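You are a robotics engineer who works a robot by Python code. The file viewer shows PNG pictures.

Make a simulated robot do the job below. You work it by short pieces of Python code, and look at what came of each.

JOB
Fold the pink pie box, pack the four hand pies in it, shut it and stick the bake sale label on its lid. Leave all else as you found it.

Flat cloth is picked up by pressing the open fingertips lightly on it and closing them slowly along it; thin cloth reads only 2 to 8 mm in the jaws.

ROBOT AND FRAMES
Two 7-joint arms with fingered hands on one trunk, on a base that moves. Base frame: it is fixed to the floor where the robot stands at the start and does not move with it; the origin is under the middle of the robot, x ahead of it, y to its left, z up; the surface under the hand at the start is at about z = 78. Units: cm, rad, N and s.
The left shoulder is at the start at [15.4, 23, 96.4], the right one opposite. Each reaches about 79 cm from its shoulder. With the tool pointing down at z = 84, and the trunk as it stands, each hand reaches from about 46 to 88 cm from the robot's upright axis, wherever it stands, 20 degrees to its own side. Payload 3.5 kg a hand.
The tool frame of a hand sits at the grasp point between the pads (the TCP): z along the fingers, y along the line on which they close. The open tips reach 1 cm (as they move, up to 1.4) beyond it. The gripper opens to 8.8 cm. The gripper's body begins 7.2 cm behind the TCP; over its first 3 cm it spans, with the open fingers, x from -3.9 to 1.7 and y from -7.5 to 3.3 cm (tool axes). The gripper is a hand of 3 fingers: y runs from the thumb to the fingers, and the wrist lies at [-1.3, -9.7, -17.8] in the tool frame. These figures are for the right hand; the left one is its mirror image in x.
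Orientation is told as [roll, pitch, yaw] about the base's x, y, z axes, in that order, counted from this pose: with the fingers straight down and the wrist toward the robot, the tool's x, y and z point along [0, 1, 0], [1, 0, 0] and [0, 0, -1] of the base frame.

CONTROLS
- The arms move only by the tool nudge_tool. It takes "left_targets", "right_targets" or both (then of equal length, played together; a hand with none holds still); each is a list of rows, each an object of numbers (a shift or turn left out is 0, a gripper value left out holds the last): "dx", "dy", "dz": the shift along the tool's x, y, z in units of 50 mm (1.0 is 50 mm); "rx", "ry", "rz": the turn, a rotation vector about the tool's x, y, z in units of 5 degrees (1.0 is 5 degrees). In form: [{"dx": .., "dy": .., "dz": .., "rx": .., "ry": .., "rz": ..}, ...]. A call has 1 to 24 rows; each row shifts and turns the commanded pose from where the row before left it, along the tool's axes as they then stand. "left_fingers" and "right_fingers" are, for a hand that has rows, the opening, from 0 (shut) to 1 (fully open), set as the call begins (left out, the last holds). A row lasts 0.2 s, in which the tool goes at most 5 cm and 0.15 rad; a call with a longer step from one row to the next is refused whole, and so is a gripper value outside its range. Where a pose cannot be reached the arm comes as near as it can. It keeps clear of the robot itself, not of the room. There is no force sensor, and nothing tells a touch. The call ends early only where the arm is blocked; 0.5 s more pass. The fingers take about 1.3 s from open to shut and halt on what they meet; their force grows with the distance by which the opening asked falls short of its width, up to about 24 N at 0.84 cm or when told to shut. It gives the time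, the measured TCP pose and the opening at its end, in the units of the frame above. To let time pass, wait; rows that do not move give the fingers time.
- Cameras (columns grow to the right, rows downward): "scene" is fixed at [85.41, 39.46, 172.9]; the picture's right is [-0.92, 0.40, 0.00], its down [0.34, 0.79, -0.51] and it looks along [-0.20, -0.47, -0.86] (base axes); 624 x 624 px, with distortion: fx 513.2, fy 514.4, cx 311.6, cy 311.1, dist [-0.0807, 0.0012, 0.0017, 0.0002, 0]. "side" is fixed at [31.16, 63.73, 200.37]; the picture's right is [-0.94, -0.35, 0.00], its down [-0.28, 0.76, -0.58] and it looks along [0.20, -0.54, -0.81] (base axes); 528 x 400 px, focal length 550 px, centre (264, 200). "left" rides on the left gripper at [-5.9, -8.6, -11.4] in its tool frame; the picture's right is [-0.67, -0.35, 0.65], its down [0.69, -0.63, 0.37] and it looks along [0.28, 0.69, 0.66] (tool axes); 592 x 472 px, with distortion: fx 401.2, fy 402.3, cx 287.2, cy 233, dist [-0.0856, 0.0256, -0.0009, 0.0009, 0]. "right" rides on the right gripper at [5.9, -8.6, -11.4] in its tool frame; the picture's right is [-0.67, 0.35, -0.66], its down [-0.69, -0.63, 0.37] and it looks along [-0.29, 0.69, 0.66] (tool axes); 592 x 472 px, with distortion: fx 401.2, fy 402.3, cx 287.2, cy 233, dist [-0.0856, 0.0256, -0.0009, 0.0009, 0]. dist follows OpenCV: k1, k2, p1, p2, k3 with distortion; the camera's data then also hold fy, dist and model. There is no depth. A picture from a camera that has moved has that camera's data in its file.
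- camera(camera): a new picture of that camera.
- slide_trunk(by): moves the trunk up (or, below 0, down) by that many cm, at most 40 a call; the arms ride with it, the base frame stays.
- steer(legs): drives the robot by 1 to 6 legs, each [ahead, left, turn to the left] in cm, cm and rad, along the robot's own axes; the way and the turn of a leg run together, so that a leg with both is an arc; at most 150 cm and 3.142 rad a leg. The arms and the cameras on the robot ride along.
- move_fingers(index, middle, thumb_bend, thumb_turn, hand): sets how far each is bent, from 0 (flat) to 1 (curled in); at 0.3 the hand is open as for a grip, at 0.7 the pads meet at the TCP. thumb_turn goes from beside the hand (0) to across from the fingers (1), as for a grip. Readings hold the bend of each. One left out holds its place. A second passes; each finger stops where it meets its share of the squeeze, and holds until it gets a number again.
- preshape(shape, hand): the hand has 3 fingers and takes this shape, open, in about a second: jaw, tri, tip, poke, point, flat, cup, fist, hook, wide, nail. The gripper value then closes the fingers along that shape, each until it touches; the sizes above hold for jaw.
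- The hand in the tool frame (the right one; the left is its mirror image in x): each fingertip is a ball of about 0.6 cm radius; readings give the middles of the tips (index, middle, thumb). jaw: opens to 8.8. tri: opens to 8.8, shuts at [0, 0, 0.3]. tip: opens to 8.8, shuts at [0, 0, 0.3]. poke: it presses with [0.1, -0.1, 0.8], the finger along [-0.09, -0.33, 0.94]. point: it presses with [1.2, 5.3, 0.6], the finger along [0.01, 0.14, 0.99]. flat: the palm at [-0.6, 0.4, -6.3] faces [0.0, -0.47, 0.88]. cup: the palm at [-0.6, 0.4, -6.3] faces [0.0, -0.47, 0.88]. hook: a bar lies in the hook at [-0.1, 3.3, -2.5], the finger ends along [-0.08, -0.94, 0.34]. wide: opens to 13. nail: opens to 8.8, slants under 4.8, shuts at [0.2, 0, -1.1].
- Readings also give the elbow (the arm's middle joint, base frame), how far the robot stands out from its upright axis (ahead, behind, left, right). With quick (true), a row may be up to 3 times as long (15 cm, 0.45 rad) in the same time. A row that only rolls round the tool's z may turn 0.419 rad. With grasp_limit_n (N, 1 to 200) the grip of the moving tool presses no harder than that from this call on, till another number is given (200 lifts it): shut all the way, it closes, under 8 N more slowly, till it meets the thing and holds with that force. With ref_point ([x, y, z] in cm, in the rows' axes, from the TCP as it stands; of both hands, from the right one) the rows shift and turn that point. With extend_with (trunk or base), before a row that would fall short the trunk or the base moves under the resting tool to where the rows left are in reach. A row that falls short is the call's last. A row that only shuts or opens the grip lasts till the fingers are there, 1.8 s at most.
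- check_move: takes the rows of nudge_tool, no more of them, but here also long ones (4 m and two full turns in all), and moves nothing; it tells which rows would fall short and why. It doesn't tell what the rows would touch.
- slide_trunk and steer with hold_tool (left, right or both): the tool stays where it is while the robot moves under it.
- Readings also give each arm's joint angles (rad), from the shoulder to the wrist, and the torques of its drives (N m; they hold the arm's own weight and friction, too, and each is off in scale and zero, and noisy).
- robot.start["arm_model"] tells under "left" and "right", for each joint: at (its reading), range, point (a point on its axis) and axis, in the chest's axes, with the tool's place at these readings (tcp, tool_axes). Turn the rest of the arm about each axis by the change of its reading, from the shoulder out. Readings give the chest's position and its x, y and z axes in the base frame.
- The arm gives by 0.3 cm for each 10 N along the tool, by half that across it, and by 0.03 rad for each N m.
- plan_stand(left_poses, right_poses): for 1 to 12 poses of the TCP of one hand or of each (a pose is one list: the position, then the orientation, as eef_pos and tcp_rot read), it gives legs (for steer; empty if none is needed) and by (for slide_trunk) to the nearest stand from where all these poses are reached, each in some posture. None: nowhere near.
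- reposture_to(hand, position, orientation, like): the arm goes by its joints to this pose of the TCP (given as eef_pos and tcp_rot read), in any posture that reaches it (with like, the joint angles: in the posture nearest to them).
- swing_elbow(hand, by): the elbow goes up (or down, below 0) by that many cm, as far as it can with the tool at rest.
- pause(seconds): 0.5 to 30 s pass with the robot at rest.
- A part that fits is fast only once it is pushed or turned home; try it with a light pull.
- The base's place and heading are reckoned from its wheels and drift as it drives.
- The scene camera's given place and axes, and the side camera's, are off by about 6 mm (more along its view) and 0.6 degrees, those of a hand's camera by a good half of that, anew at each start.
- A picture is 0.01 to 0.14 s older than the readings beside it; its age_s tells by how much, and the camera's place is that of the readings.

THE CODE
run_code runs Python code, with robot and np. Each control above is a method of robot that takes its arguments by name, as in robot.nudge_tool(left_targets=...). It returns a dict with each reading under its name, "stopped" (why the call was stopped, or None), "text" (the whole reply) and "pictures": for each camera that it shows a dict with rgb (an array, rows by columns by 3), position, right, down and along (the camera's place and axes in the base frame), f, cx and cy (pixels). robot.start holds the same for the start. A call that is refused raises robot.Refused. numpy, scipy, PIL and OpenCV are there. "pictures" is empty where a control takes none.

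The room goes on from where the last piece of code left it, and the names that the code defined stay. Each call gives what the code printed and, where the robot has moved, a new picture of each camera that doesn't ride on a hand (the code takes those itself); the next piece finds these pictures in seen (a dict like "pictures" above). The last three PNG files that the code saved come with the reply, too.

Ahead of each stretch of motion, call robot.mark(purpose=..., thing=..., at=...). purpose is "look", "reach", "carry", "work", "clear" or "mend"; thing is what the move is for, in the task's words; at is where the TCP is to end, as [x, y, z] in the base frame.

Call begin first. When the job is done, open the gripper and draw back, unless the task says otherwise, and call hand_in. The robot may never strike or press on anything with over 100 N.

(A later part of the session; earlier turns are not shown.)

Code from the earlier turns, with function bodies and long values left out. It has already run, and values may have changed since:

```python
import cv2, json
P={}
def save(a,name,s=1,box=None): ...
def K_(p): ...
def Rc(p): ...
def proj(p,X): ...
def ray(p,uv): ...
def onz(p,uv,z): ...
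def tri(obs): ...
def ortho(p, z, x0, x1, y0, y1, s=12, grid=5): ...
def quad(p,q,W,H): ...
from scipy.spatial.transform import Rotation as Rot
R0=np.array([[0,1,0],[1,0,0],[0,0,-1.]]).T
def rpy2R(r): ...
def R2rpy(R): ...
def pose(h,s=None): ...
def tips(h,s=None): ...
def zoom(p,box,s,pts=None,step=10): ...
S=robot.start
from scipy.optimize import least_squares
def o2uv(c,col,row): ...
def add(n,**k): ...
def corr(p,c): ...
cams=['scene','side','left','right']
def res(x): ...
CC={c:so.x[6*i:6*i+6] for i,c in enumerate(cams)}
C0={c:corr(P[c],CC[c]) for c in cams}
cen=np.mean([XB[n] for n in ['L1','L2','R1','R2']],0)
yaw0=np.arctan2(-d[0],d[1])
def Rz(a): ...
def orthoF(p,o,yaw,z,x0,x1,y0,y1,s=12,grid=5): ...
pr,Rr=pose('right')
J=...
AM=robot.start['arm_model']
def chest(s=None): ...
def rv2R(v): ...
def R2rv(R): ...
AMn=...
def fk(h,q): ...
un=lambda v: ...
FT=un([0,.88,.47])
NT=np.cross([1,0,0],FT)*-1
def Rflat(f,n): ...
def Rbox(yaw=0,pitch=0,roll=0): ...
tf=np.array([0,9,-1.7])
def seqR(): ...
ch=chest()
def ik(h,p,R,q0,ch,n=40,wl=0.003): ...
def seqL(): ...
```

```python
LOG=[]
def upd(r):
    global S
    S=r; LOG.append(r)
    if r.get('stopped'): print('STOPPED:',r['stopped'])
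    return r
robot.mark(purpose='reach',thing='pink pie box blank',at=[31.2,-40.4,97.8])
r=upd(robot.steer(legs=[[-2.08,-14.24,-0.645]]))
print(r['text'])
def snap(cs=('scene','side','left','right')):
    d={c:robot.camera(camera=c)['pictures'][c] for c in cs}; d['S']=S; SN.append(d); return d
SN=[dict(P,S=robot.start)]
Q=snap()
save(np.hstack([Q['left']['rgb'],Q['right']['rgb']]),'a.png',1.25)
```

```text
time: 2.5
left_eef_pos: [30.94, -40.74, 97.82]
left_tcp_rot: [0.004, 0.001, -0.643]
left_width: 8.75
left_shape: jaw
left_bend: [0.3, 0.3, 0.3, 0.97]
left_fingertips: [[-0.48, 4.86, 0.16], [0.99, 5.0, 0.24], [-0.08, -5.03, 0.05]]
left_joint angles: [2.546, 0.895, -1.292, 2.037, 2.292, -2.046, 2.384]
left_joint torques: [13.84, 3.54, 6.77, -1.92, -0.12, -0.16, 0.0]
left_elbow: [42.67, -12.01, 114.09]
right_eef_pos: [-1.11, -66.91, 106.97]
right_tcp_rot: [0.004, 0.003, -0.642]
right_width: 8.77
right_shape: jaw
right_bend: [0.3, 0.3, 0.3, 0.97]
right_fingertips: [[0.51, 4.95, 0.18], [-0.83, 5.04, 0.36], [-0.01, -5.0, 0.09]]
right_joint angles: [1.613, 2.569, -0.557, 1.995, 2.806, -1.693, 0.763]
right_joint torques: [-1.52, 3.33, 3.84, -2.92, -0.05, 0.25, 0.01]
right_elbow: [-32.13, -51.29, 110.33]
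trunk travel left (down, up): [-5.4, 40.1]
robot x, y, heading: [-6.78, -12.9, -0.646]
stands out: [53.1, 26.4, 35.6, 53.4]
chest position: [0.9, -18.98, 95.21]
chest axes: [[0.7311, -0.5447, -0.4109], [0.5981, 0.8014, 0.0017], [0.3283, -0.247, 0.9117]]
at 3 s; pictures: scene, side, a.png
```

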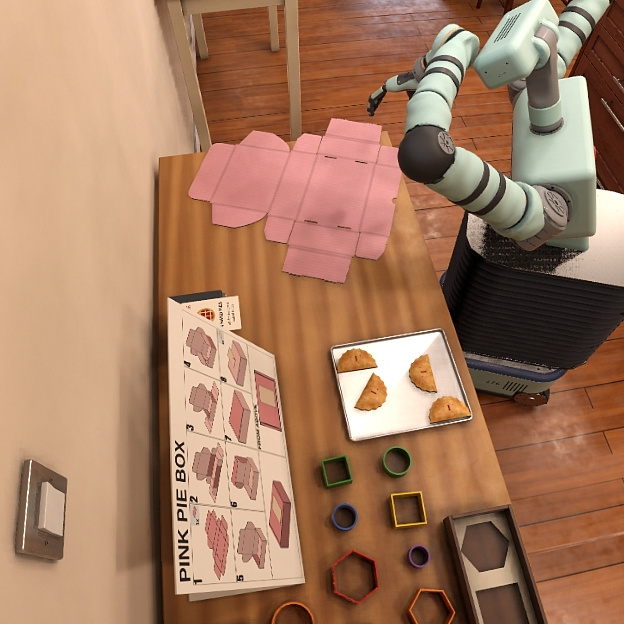

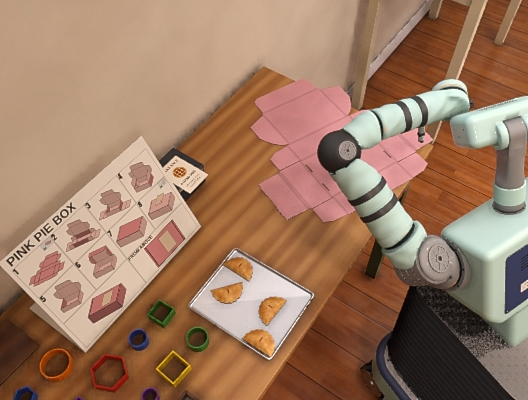

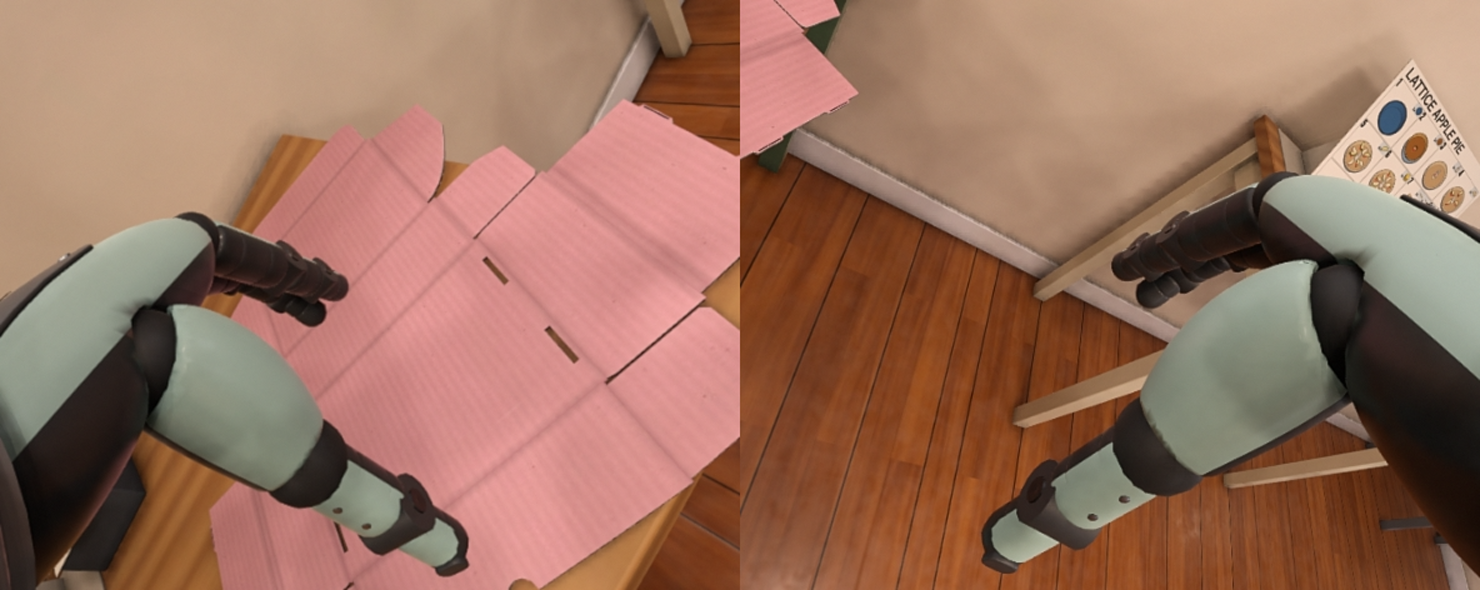

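```python
def hingeT(pt,ax,deg):
    R=rv2R(np.array(ax,float)*np.radians(deg)); M=np.eye(4); M[:3,:3]=R; M[:3,3]=np.array(pt)-R@np.array(pt); return M
PAN={}  # name:(parent,hinge point,axis,polygon)
PAN['base']=(None,None,None,[(-7.62,-11.8),(7.62,-11.8),(7.62,11.8),(-7.62,11.8)])
PAN['front']=('base',(-7.62,0,-.1),(0,1,0),[(-7.62,-11.5),(-7.62,11.5),(-14.78,11.5),(-14.78,1),(-14.1,.7),(-13.8,0),(-14.1,-.7),(-14.78,-1),(-14.78,-11.5)])
PAN['back']=('base',(7.62,0,-.1),(0,-1,0),[(7.62,-11.5),(14.7,-11.5),(14.7,11.5),(7.62,11.5)])
PAN['lid']=('back',(14.7,0,-.1),(0,-1,0),[(14.7,-10.65),(29.6,-10.65),(29.6,10.65),(14.7,10.65)])
PAN['tuck']=('lid',(29.6,0,-.1),(0,-1,0),[(29.6,-10.25),(34.4,-10.2),(35.6,-9.7),(36.1,-8.5),(36.1,8.5),(35.6,9.7),(34.4,10.2),(29.6,10.25)])
for s,n in((1,'L'),(-1,'R')):
    m=lambda L:[(x,s*y) for x,y in L]
    PAN['eF'+n]=('front',(0,s*11.5,-.1),(s,0,0),m([(-7.92,11.5),(-7.92,18.4),(-8.3,18.8),(-12.95,18.8),(-14.2,16.3),(-14.55,11.5)]))
    PAN['eB'+n]=('back',(0,s*11.5,-.1),(s,0,0),m([(7.92,11.5),(7.92,18.4),(8.3,18.8),(12.95,18.8),(14.2,16.3),(14.55,11.5)]))
    PAN['fl'+n]=('lid',(0,s*10.65,-.1),(s,0,0),m([(15,10.65),(15.4,12.1),(16.8,13.9),(18.8,15.5),(21.4,17),(26.8,17),(28.95,10.65)]))
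    PAN['o'+n]=('base',(0,s*11.8,-.1),(s,0,0),m([(-7.75,11.8),(-7.75,18.9),(7.75,18.9),(7.75,11.8)]))
    PAN['s'+n]=('o'+n,(0,s*18.9,-.1),(s,0,0),m([(-7.35,18.9),(-7.35,19.55),(7.35,19.55),(7.35,18.9)]))
    PAN['i'+n]=('s'+n,(0,s*19.55,-.1),(s,0,0),m([(-7.35,19.55),(-7.1,26.5),(-5.4,26.5),(-5.3,26.8),(-2.75,26.8),(-2.65,26.5),(2.65,26.5),(2.75,26.8),(5.3,26.8),(5.4,26.5),(7.1,26.5),(7.35,19.55)]))
    for k,x0 in enumerate((-5.6,2.5)): PAN['slot%d'%k+n]=('base',(0,0,0),(1,0,0),m([(x0,10.95),(x0+3.1,10.95),(x0+3.1,11.4),(x0,11.4)]))
def boxT(B):
    M=np.eye(4); M[:3,:3]=Rz(np.radians(B['yaw']))@Rot.from_euler('xy',[B.get('rx',0),B.get('ry',0)],degrees=True).as_matrix(); M[:3,3]=[B['x'],B['y'],B['z']]; return M
def panT(B,world=True):
    T={'base':boxT(B) if world else np.eye(4)}
    for n,(par,pt,ax,poly) in PAN.items():
        if par: T[n]=T[par]@hingeT(pt,ax,B.get(n,0))
    return T
def bp(B,n,x,y,z=0,world=True): return (panT(B,world)[n]@[x,y,z,1])[:3]
def polys(B,world=True):
    T=panT(B,world); return {n:(np.array([[x,y,0,1] for x,y in PAN[n][3]])@T[n].T)[:,:3] for n in PAN}
def overlay(p,B,box=None,s=2,pts=None,skip=(),step=20):
    box=box or (0,0,p['rgb'].shape[1],p['rgb'].shape[0])
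    a=zoom(p,box,s,pts,step)
    if B:
      for n,V in polys(B).items():
        if n in skip: continue
        for i in range(len(V)):
            uv=proj(p,V[i]+np.linspace(0,1,9)[:,None]*(V[(i+1)%len(V)]-V[i]))
            uv=((uv-box[:2]+.5)*s-.5)
            for k in range(8):
                if np.abs(uv[k:k+2]).max()<5000: cv2.line(a,tuple(np.int32(uv[k]*16)),tuple(np.int32(uv[k+1]*16)),(0,255,255),1,cv2.LINE_AA,4)
    return a
B=dict(x=cen[0],y=cen[1],z=78.39,yaw=np.degrees(yaw0))
def cal(d): return {c:corr(d[c],CC[c]) for c in cams if c in d}
C=cal(Q)
save(overlay(C['left'],B),'a.png')
save(np.hstack([overlay(C['scene'],B,(180,70,430,290),3,tips('left')),overlay(C['right'],B,(0,0,160,165),4)]),'b.png')
save(np.hstack([zoom(C['scene'],(350,70,430,130),8,tips('left')),zoom(C['side'],(380,100,460,160),8,tips('left'))]),'c.png')
```

```text
at 3 s; pictures: a.png, b.png, c.png
```

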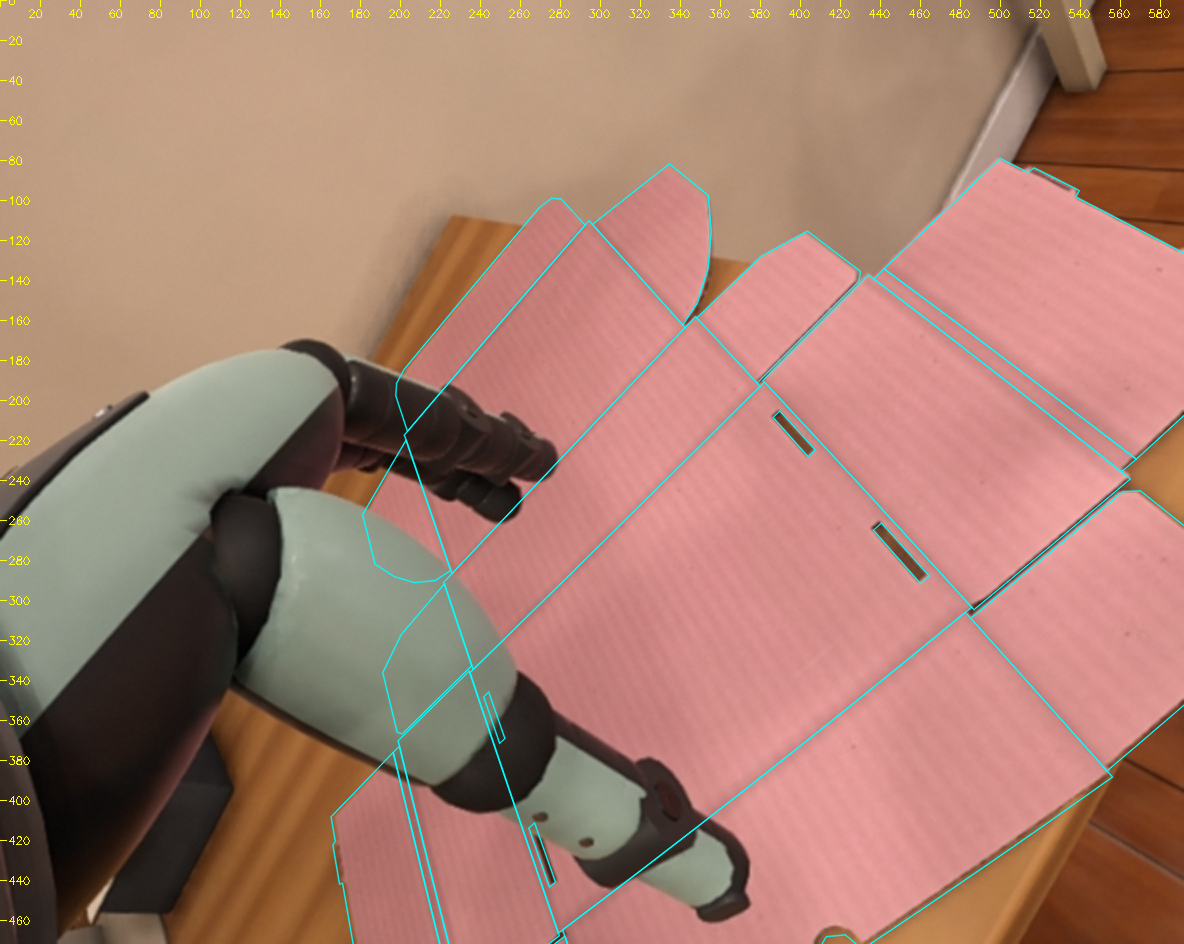

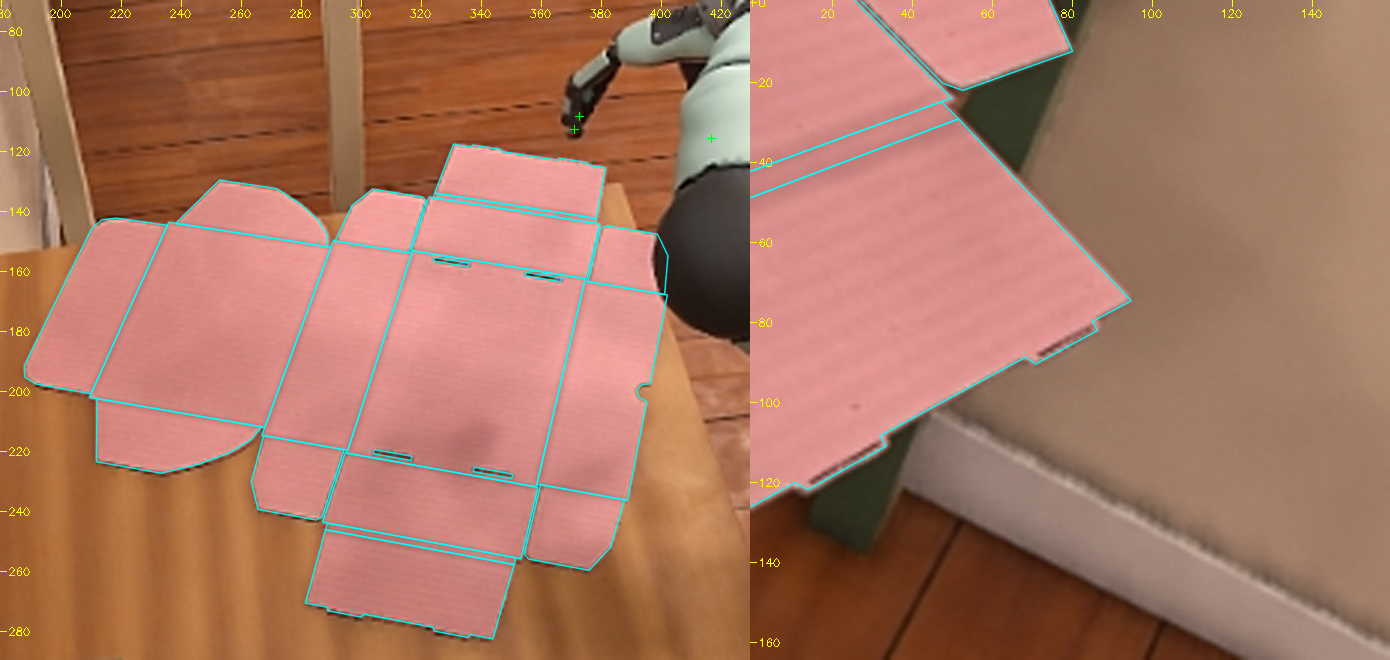

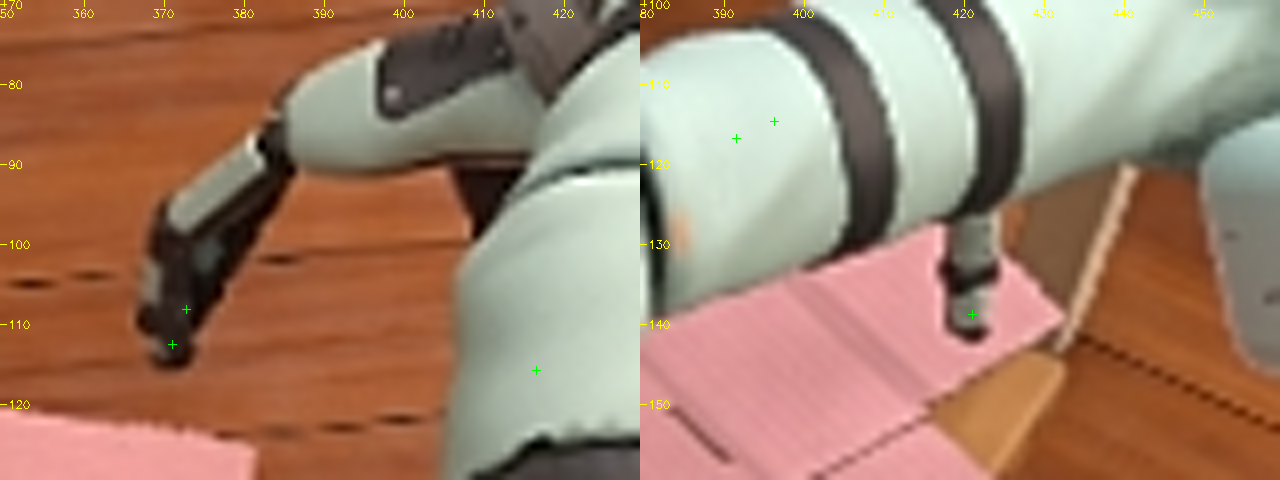

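```python
from matplotlib.path import Path as MPath
```

```text
Traceback (most recent call last):
  File "code14", line 2, in <module>
    from matplotlib.path import Path as MPath
ModuleNotFoundError: No module named 'matplotlib'
at 3 s; pictures: none, as the robot has not moved
```

```python
def caps(a,b,n):
    a=np.array(a,float);b=np.array(b,float); return [a+(b-a)*t for t in np.linspace(0,1,n)]
def chain(L,n=4):
    o=[]
    for a,b in zip(L[:-1],L[1:]): o+=caps(a,b,n)
    return o
BODY=caps((-.2,1.8,-7.6,1.7),(-.6,-3.5,-10,2.3),5)+[np.array(v,float) for v in[(-1.3,-5.5,-12.2,3.8),(-1.3,-9.7,-17.8,5.6),(6.3,-9.6,-12.4,2.6),(3.5,-7.5,-12.5,1.2)]]
def handS(h,shape='jaw',w=1):
    if shape=='jaw':
        mix=lambda a,b:np.array(a)*w+np.array(b)*(1-w)
        I=[(.9,2.6,-7,.9),mix((.9,4.3,-3.5,.75),(.9,2.7,-3.1,.75)),mix((.7,4.8,-1.3,.65),(.7,1.7,-1,.65)),mix((.5,4.9,.2,.6),(.5,.6,.3,.6))]
        M=[(-.8,3,-7.3,.9),mix((-.8,5.3,-4,.75),(-.8,3.2,-3.2,.75)),mix((-.8,5.4,-1.5,.65),(-.8,2,-1,.65)),mix((-.9,5,.3,.6),(-.9,.6,.3,.6))]
        Tm=[(.4,-2.3,-8.4,1.6),mix((.3,-3.6,-3.9,1),(.3,-2.3,-3.8,1)),mix((.1,-4.5,-1.5,.75),(.1,-1.5,-1.2,.75)),mix((0,-5,.1,.6),(0,-.7,.3,.6))]
    else:
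        I=[(.9,2.6,-7,.9),tuple(FLAT[0])+(.6,)]; M=[(-.8,3,-7.3,.9),tuple(FLAT[1])+(.6,)]; Tm=[(.4,-2.3,-8.4,1.6),tuple(FLAT[2])+(.7,)]
    A=np.array(chain(I,4 if shape=='jaw' else 9)+chain(M,4 if shape=='jaw' else 9)+chain(Tm,4 if shape=='jaw' else 8)+BODY)
    if h=='left': A[:,0]*=-1
    return A
def pdist(Xl,poly):
    V=np.array(poly,float); W=np.roll(V,-1,0); p=Xl[:,None,:2]; e=W-V
    t=np.clip(((p-V)*e).sum(-1)/(e*e).sum(-1),0,1); d=np.linalg.norm(p-V-t[...,None]*e,axis=-1).min(1)
    y=Xl[:,1:2];x=Xl[:,0:1]
    cr=((V[:,1]>y)!=(W[:,1]>y))&(x<e[:,0]*(y-V[:,1])/np.where(e[:,1]==0,1e-9,e[:,1])+V[:,0])
    d=np.where(cr.sum(1)%2==1,0,d); return np.hypot(d,Xl[:,2]+.1)-.1
def clear(A,p,R,Bx,names=None,world=False):
    X=p+A[:,:3]@R.T; T=panT(Bx,world); o={}
    for n in names or [k for k in PAN if not k.startswith('slot')]:
        Xl=(X-T[n][:3,3])@T[n][:3,:3]; d=pdist(Xl,PAN[n][3])-A[:,3]; o[n]=(round(float(d.min()),2),int(d.argmin()))
    return o
def maxang(A,p,R,key,names):
    for a in range(60,150,2):
        if min(v[0] for v in clear(A,p,R,{**B,key:a},names).values())<.3: return a-2
    return 150
def leanR(yaw,lean):  # lean about the thumb-finger line, wrist toward the robot
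    return Rbox(yaw)@rv2R(np.array([0,1.,0])*np.radians(lean))
out=[]
for w in(0,.5,1):
  A=handS('left','jaw',w)
  for yaw in(-30,-45,-60,-90):
    for lean in(0,12,24):
      for Xc in(-2,-1,0,1):
        R=leanR(yaw,lean); p=np.array([Xc,4,.9])
        out.append((w,yaw,lean,Xc,maxang(A,p,R,'back',['back','lid','tuck','flL','eBL']),maxang(A,p,R,'front',['front','eFL'])))
print(leanR(-90,20)[:,2])
for o in sorted(out,key=lambda o:-min(o[4:]))[:25]: print(o)
```

```text
[ 3.42020143e-01  7.59437276e-17 -9.39692621e-01]
(0, -45, 12, 0, 116, 118)
(0, -30, 12, 0, 114, 116)
(0, -30, 24, 1, 114, 118)
(0, -45, 24, 1, 118, 114)
(0, -60, 24, 1, 118, 114)
(0.5, -30, 12, 0, 114, 114)
(0.5, -45, 12, 0, 116, 114)
(0.5, -45, 24, 1, 118, 114)
(0.5, -60, 24, 1, 118, 114)
(0, -30, 0, -1, 116, 112)
(0, -45, 0, -1, 112, 116)
(0, -45, 12, 1, 112, 128)
(0, -60, 12, 0, 112, 120)
(0, -90, 24, 0, 112, 112)
(0.5, -30, 24, 1, 112, 116)
(0.5, -45, 0, -1, 112, 112)
(0.5, -45, 12, 1, 112, 124)
(0.5, -60, 12, 0, 112, 118)
(0.5, -90, 24, 0, 112, 112)
(1, -45, 12, 0, 116, 112)
(1, -45, 24, 1, 114, 112)
(1, -60, 12, 0, 112, 116)
(1, -60, 24, 1, 118, 112)
(1, -90, 24, 0, 112, 112)
(0, -30, 0, 0, 110, 122)
at 3 s; pictures: none, as the robot has not moved
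```

```python
from scipy.interpolate import PchipInterpolator
CMD={h:pose(h) for h in('left','right')}
def W(p,R,Bx=None):
    M=boxT(Bx or B); return M[:3,:3]@np.array(p,float)+M[:3,3], M[:3,:3]@R
def Bq(p,R=None,Bx=None):
    M=boxT(Bx or B); q=(np.array(p)-M[:3,3])@M[:3,:3]
    return q if R is None else (q,M[:3,:3].T@R)
def path(start,wps,ds=3.5,dr=0.12,n=None,smooth=True,ease=True):
    Pn=[start]+list(wps); c=[0]
    for a,b in zip(Pn[:-1],Pn[1:]): c.append(c[-1]+max(np.linalg.norm(b[0]-a[0])/ds,np.linalg.norm(R2rv(a[1].T@b[1]))/dr,1e-3))
    c=np.array(c); X=np.array([p for p,R in Pn])
    n=n or max(1,int(np.ceil(c[-1]+(1 if ease and c[-1]>2 else 0))))
    w=np.ones(n)
    if ease and n>3: w[0]=.6; w[-1]=.45
    ts=np.cumsum(w)/w.sum()*c[-1]
    f=PchipInterpolator(c,X) if smooth and len(Pn)>2 else (lambda t:np.array([np.interp(t,c,X[:,k]) for k in range(3)]))
    o=[]
    for t in ts:
        i=min(np.searchsorted(c,t,'right')-1,len(c)-2); u=min(1,(t-c[i])/(c[i+1]-c[i]))
        o.append((np.array(f(min(t,c[-1]))),Pn[i][1]@rv2R(R2rv(Pn[i][1].T@Pn[i+1][1])*u)))
    return o
def rows(start,poses):
    p,R=start; o=[]
    for p2,R2 in poses:
        d=(p2-p)@R/5; r=np.degrees(R2rv(R.T@R2))/5
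        o.append(dict(zip(('dx','dy','dz','rx','ry','rz'),[float(v) for v in np.r_[d,r]]))); p,R=p2,R2
    return o
def pad(L,R):
    if L and R:
        n=max(len(L),len(R)); L=L+[L[-1]]*(n-len(L)); R=R+[R[-1]]*(n-len(R))
    return L,R
def chk(L=None,R=None):
    L,R=pad(L,R); k={}
    for h,X in(('left',L),('right',R)):
        if X:
            if len(X)>24: X=[X[int(i)] for i in np.linspace(0,len(X)-1,24)]
            k[h+'_targets']=rows(CMD[h],X)
    r=robot.check_move(**k); print(r['text']); return r
def report(hs=('left','right')):
    for h in hs:
        p,R=pose(h); c,Rc_=CMD[h]
        print(h,'tcp(box)',Bq(p).round(2),'err',(Bq(p)-Bq(c)).round(2),'rot',np.degrees(R2rv(R@Rc_.T)@boxT(B)[:3,:3]).round(1),'w',S[h+'_width'],'bend',S[h+'_bend'],'\n   tips',Bq(tips(h)).round(2).tolist(),'\n   q',S[h+'_joint angles'],'tau',S[h+'_joint torques'],'elbow',Bq(S[h+'_elbow']).round(0))
def play(L=None,R=None,lf=None,rf=None,quiet=False,**kw):
    L,R=pad(L,R); n=len(L or R); nch=-(-n//24); m=-(-n//nch)
    for i in range(0,n,m):
        k=dict(kw)
        for h,X,f in(('left',L,lf),('right',R,rf)):
            if X:
                k[h+'_targets']=rows(CMD[h],X[i:i+m])
                if f is not None and i==0: k[h+'_fingers']=f
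        r=upd(robot.nudge_tool(**k))
        for h,X in(('left',L),('right',R)):
            if X: CMD[h]=X[i:i+m][-1]
        if r['stopped']:
            print(r['text'][:600])
            for h,X in(('left',L),('right',R)):
                if X: CMD[h]=pose(h)
            break
    if not quiet: report()
    return r
def mark(purpose,thing,p): robot.mark(purpose=purpose,thing=thing,at=[round(float(v),1) for v in p])
B0=dict(B); o=W((-2.5,-5.5,0),R0)[0]; BF=dict(B,x=o[0],y=o[1])
RH=leanR(-45,12)
Lp=path(CMD['left'],[W((0,4,2.2),RH)],n=22)
Rf=Rflat((.25,1,-.15),(0,0,1))
Rp=path(CMD['right'],[W(np.array((15,-22,5))-Rf@tf,Rf,BF)],n=22)
print(np.linalg.norm(R2rv(CMD['right'][1].T@Rp[-1][1])))
r=chk(Lp,Rp); print(r.keys())
```

```text
1.3655879593002174
every row is in reach
left fingertips at the last pose, as now bent (base frame): [[46.8, -42.5, 80.4], [48.2, -42.4, 80.6], [45.8, -32.6, 80.6]]
right fingertips at the last pose, as now bent (base frame): [[35.0, -72.0, 80.4], [35.9, -73.0, 80.4], [28.1, -78.3, 77.2]]
dict_keys(['stopped', 'text', 'every row is in reach', 'left fingertips at the last pose, as now bent (base frame)', 'right fingertips at the last pose, as now bent (base frame)', 'pictures'])
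at 3 s; pictures: scene, side
```

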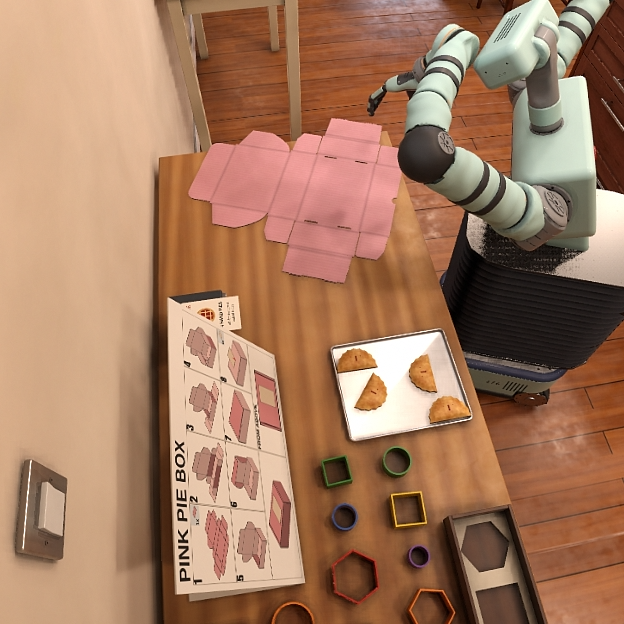

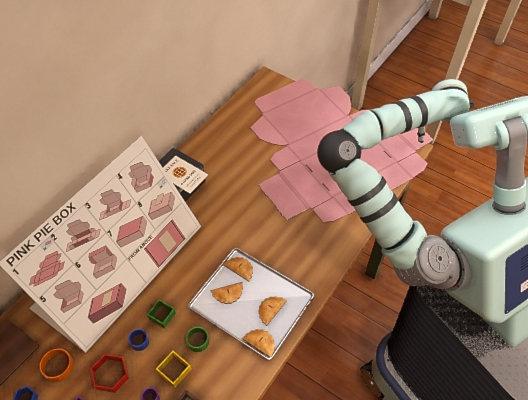

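```python
mark('reach','pink pie box blank',Lp[-1][0])
upd(robot.preshape(shape='flat',hand='right'))
FLAT=np.array(S['right_fingertips']); print(FLAT,S['right_bend'])
tf=FLAT[:2].mean(0)
Lp=path(CMD['left'],[W((0,4,2.2),RH)],n=14)
Rp=path(CMD['right'],[W(np.array((15,-22,5))-Rf@tf,Rf,BF)],n=14)
r=play(Lp,Rp,lf=0.5)
Q=snap(); C=cal(Q)
save(np.hstack([overlay(C['left'],B,s=1.3,pts=tips('left')),overlay(C['right'],B,s=1.3,pts=tips('right'))]),'a.png')
save(overlay(C['scene'],B,(180,40,430,290),4,np.r_[tips('left'),tips('right')]),'b.png')
```

```text
[[ 1.03  7.95 -1.85]
 [-0.92  8.55 -1.19]
 [ 4.01  4.44 -3.78]] [0.02, 0.04, 0.32, 0.1]
left tcp(box) [-0.14  4.09  2.41] err [-0.14  0.09  0.21] rot [-0.2  0.2  0.3] w 4.33 bend [0.5, 0.5, 0.51, 1.0] 
   tips [[1.6, 1.88, 1.96], [2.55, 2.81, 2.3], [-2.22, 6.2, 2.11]] 
   q [1.602, 1.192, -0.92, 2.135, 1.574, -1.487, 0.93] tau [15.83, 4.82, 8.3, -0.44, 0.02, 0.08, -0.02] elbow [-20.  36.  16.]
right tcp(box) [ 10.78 -34.48   0.94] err [-0.02  0.06  0.17] rot [-0.  -0.2 -0.1] w 8.03 bend [0.0, 0.0, 0.7, 0.0] 
   tips [[11.49, -27.58, 5.63], [13.63, -27.16, 5.52], [8.22, -30.78, 6.23]] 
   q [1.539, 1.239, -1.012, 1.112, 2.862, -1.4, -0.909] tau [12.75, 6.95, 5.57, 0.23, 0.48, 0.16, -0.01] elbow [-21. -53.  15.]
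at 7 s; pictures: scene, side, a.png, b.png
```

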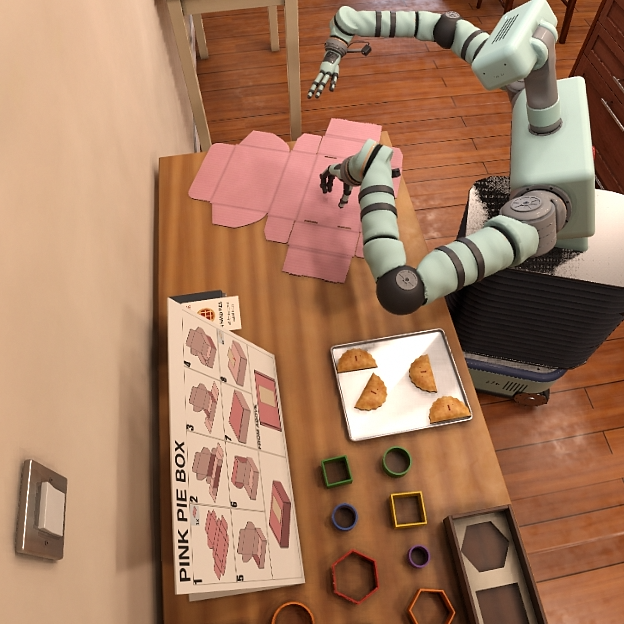

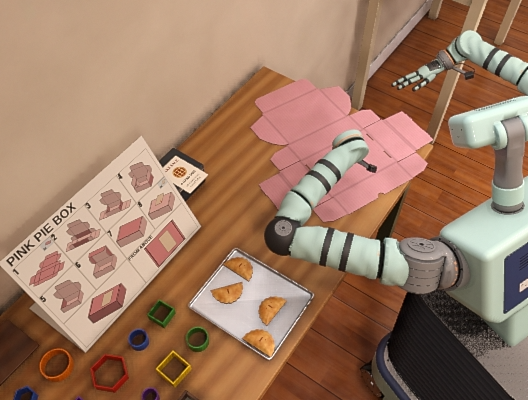

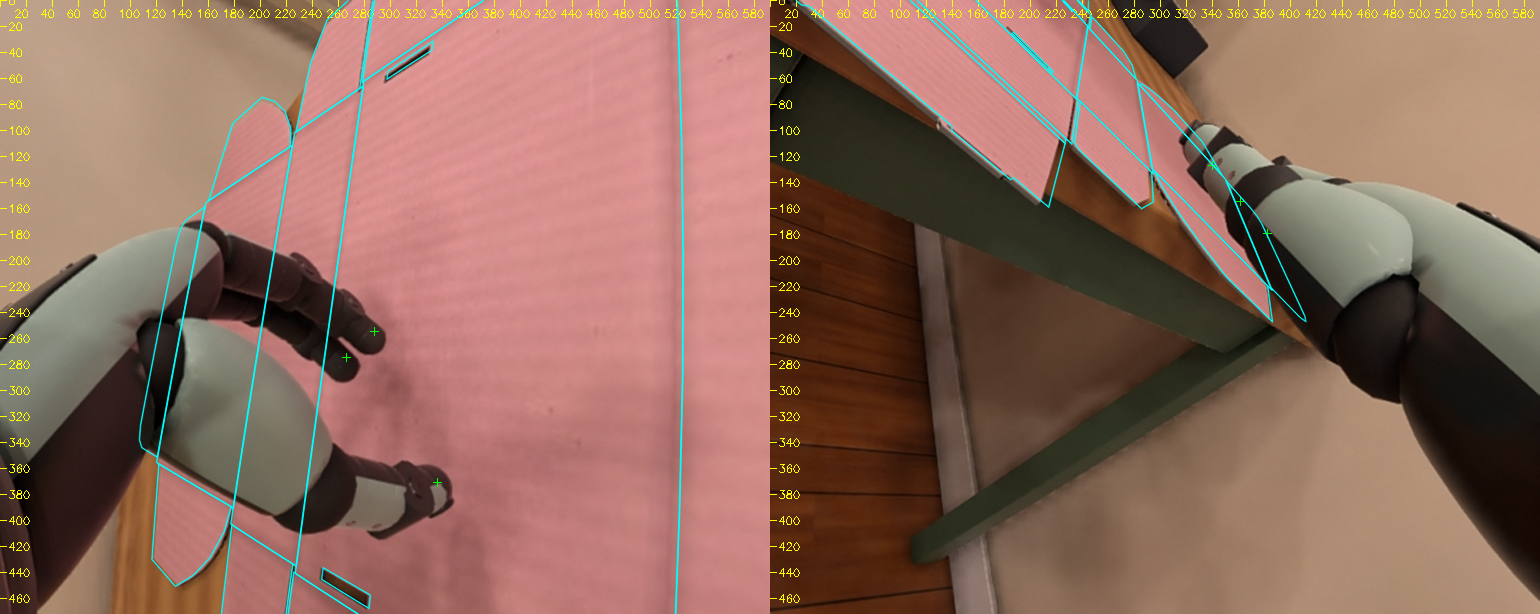

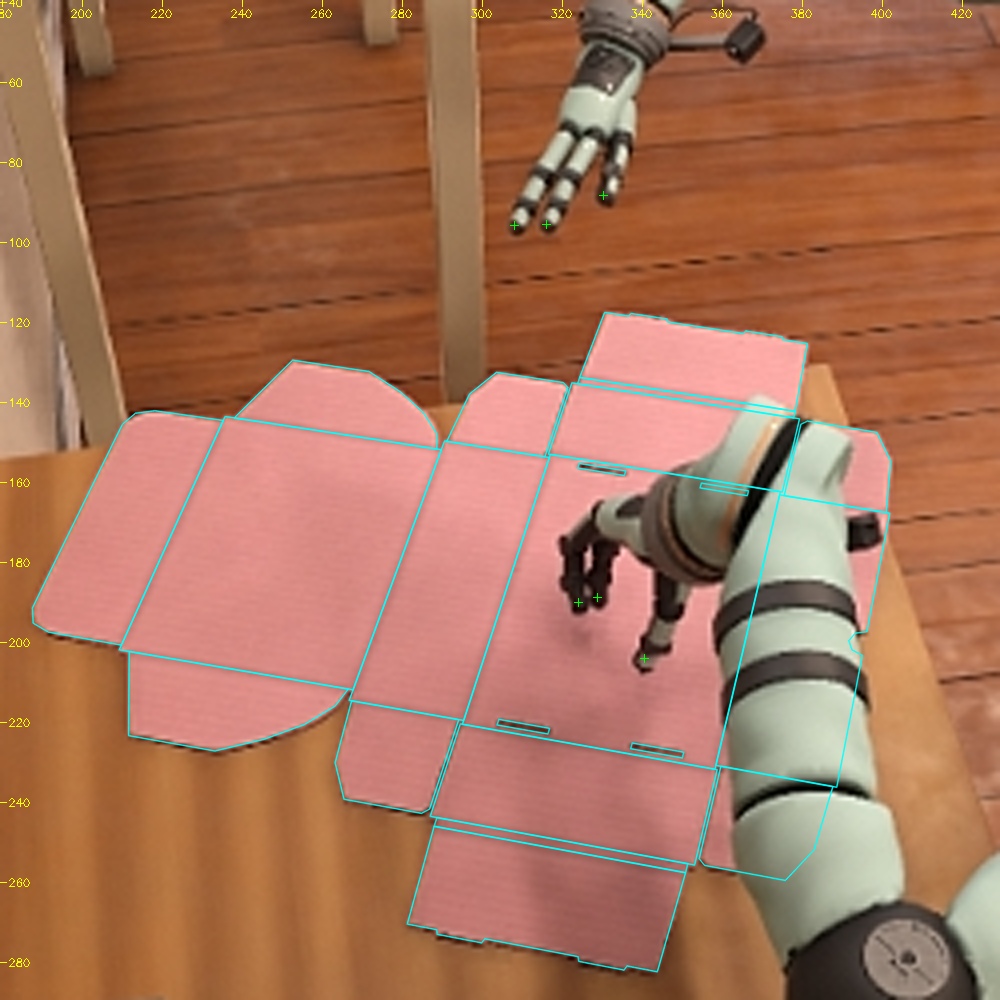

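```python
FLAT=np.array(S['right_fingertips']); tf=FLAT[:2].mean(0); print(FLAT,S['left_fingertips'])
p,R=CMD['left']
Lp=path(CMD['left'],[(p+[0,0,-1.65],R)],n=4)
mark('reach','pink pie box blank',Lp[-1][0])
r=play(Lp); print(S['left_fingertips'])
Q=snap(['left']); C=cal(Q)
save(overlay(C['left'],B,s=2,pts=tips('left')),'a.png')
```

```text
[[ 0.98  8.05 -2.09]
 [-0.99  8.89 -1.66]
 [ 3.37  4.59 -3.98]] [[-0.43, 2.79, 0.37], [0.94, 2.81, 0.31], [-0.02, -2.96, 0.3]]
left tcp(box) [-0.25  4.02  1.02] err [-0.25  0.02  0.47] rot [-0.5 -0.1  0.2] w 4.31 bend [0.5, 0.5, 0.51, 1.0] 
   tips [[1.51, 1.77, 0.66], [2.44, 2.74, 0.93], [-2.31, 6.14, 0.7]] 
   q [1.566, 1.178, -0.927, 2.136, 1.518, -1.459, 0.929] tau [10.64, 5.46, 4.71, -0.49, 0.27, -0.23, -0.11] elbow [-19.  36.  15.]
right tcp(box) [ 10.74 -34.5    0.99] err [-0.05  0.04  0.22] rot [ 0.  -0.2 -0.1] w 8.03 bend [0.0, 0.0, 0.7, 0.0] 
   tips [[11.45, -27.6, 5.69], [13.59, -27.18, 5.58], [8.18, -30.8, 6.28]] 
   q [1.539, 1.236, -1.014, 1.107, 2.864, -1.401, -0.909] tau [12.88, 6.85, 5.41, 0.36, 0.46, 0.16, -0.03] elbow [-21. -53.  15.]
[[-0.43, 2.83, 0.3], [0.94, 2.81, 0.31], [-0.02, -2.96, 0.3]]
at 8 s; pictures: scene, side, a.png
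```

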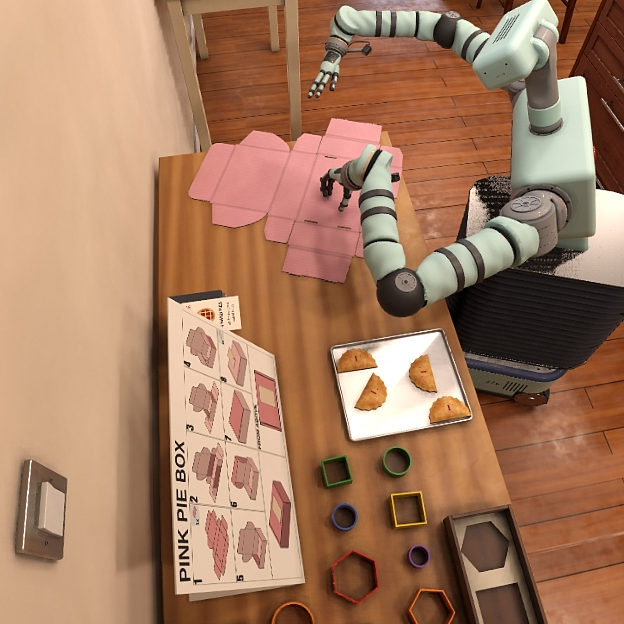

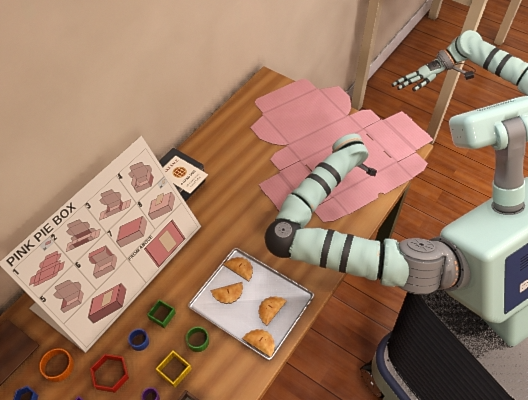

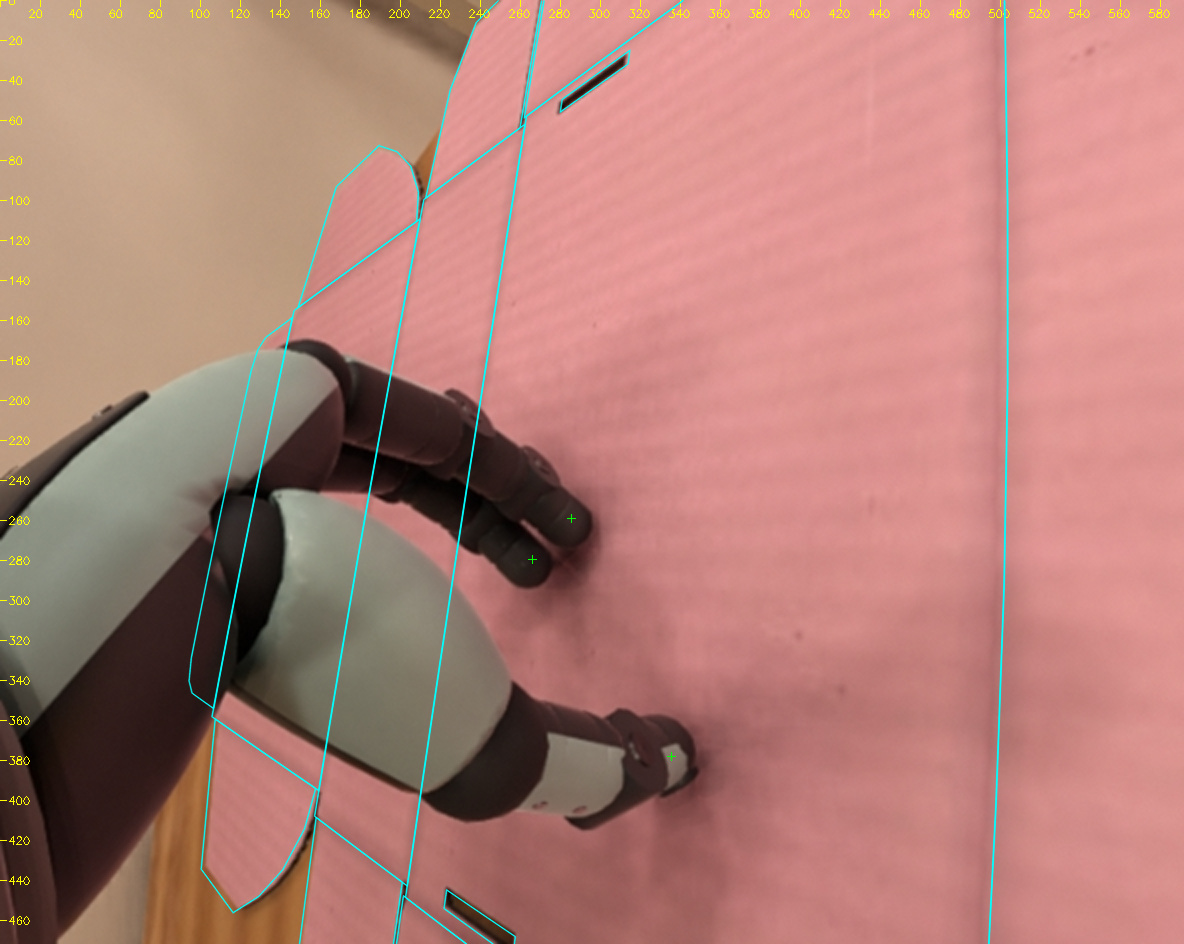

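```python
B['z']=78.45; BF['z']=78.45
p,R=CMD['left']; d=np.array([BF['x']-B['x'],BF['y']-B['y'],0])
Lp=path(CMD['left'],[(p+d,R)],n=7)
mark('work','pink pie box blank',Lp[-1][0])
r=play(Lp)
Q=snap(); C=cal(Q)
save(np.hstack([overlay(C['left'],BF,s=1.3,pts=tips('left')),overlay(C['right'],BF,s=1.3,pts=tips('right'))]),'a.png')
save(overlay(C['scene'],BF,(180,40,430,290),4,np.r_[tips('left'),tips('right')]),'b.png')
```

```text
left tcp(box) [-2.5  -1.2   0.88] err [-0.    0.3   0.39] rot [-0.5 -0.3  0.6] w 4.37 bend [0.51, 0.5, 0.5, 1.0] 
   tips [[-0.92, -3.46, 0.54], [0.19, -2.46, 0.8], [-4.59, 0.9, 0.55]] 
   q [1.656, 1.035, -1.004, 2.178, 1.485, -1.593, 1.159] tau [11.68, 1.34, 3.36, 0.36, 0.9, 0.47, 0.03] elbow [-17.  32.  15.]
right tcp(box) [ 10.78 -34.45   0.9 ] err [-0.02  0.09  0.19] rot [-0.  -0.2 -0.1] w 8.03 bend [0.0, 0.0, 0.7, 0.0] 
   tips [[11.48, -27.55, 5.59], [13.62, -27.12, 5.48], [8.22, -30.74, 6.19]] 
   q [1.541, 1.236, -1.014, 1.107, 2.864, -1.401, -0.909] tau [13.21, 7.7, 5.6, 0.57, 0.45, 0.23, -0.01] elbow [-21. -53.  15.]
at 10 s; pictures: scene, side, a.png, b.png
```

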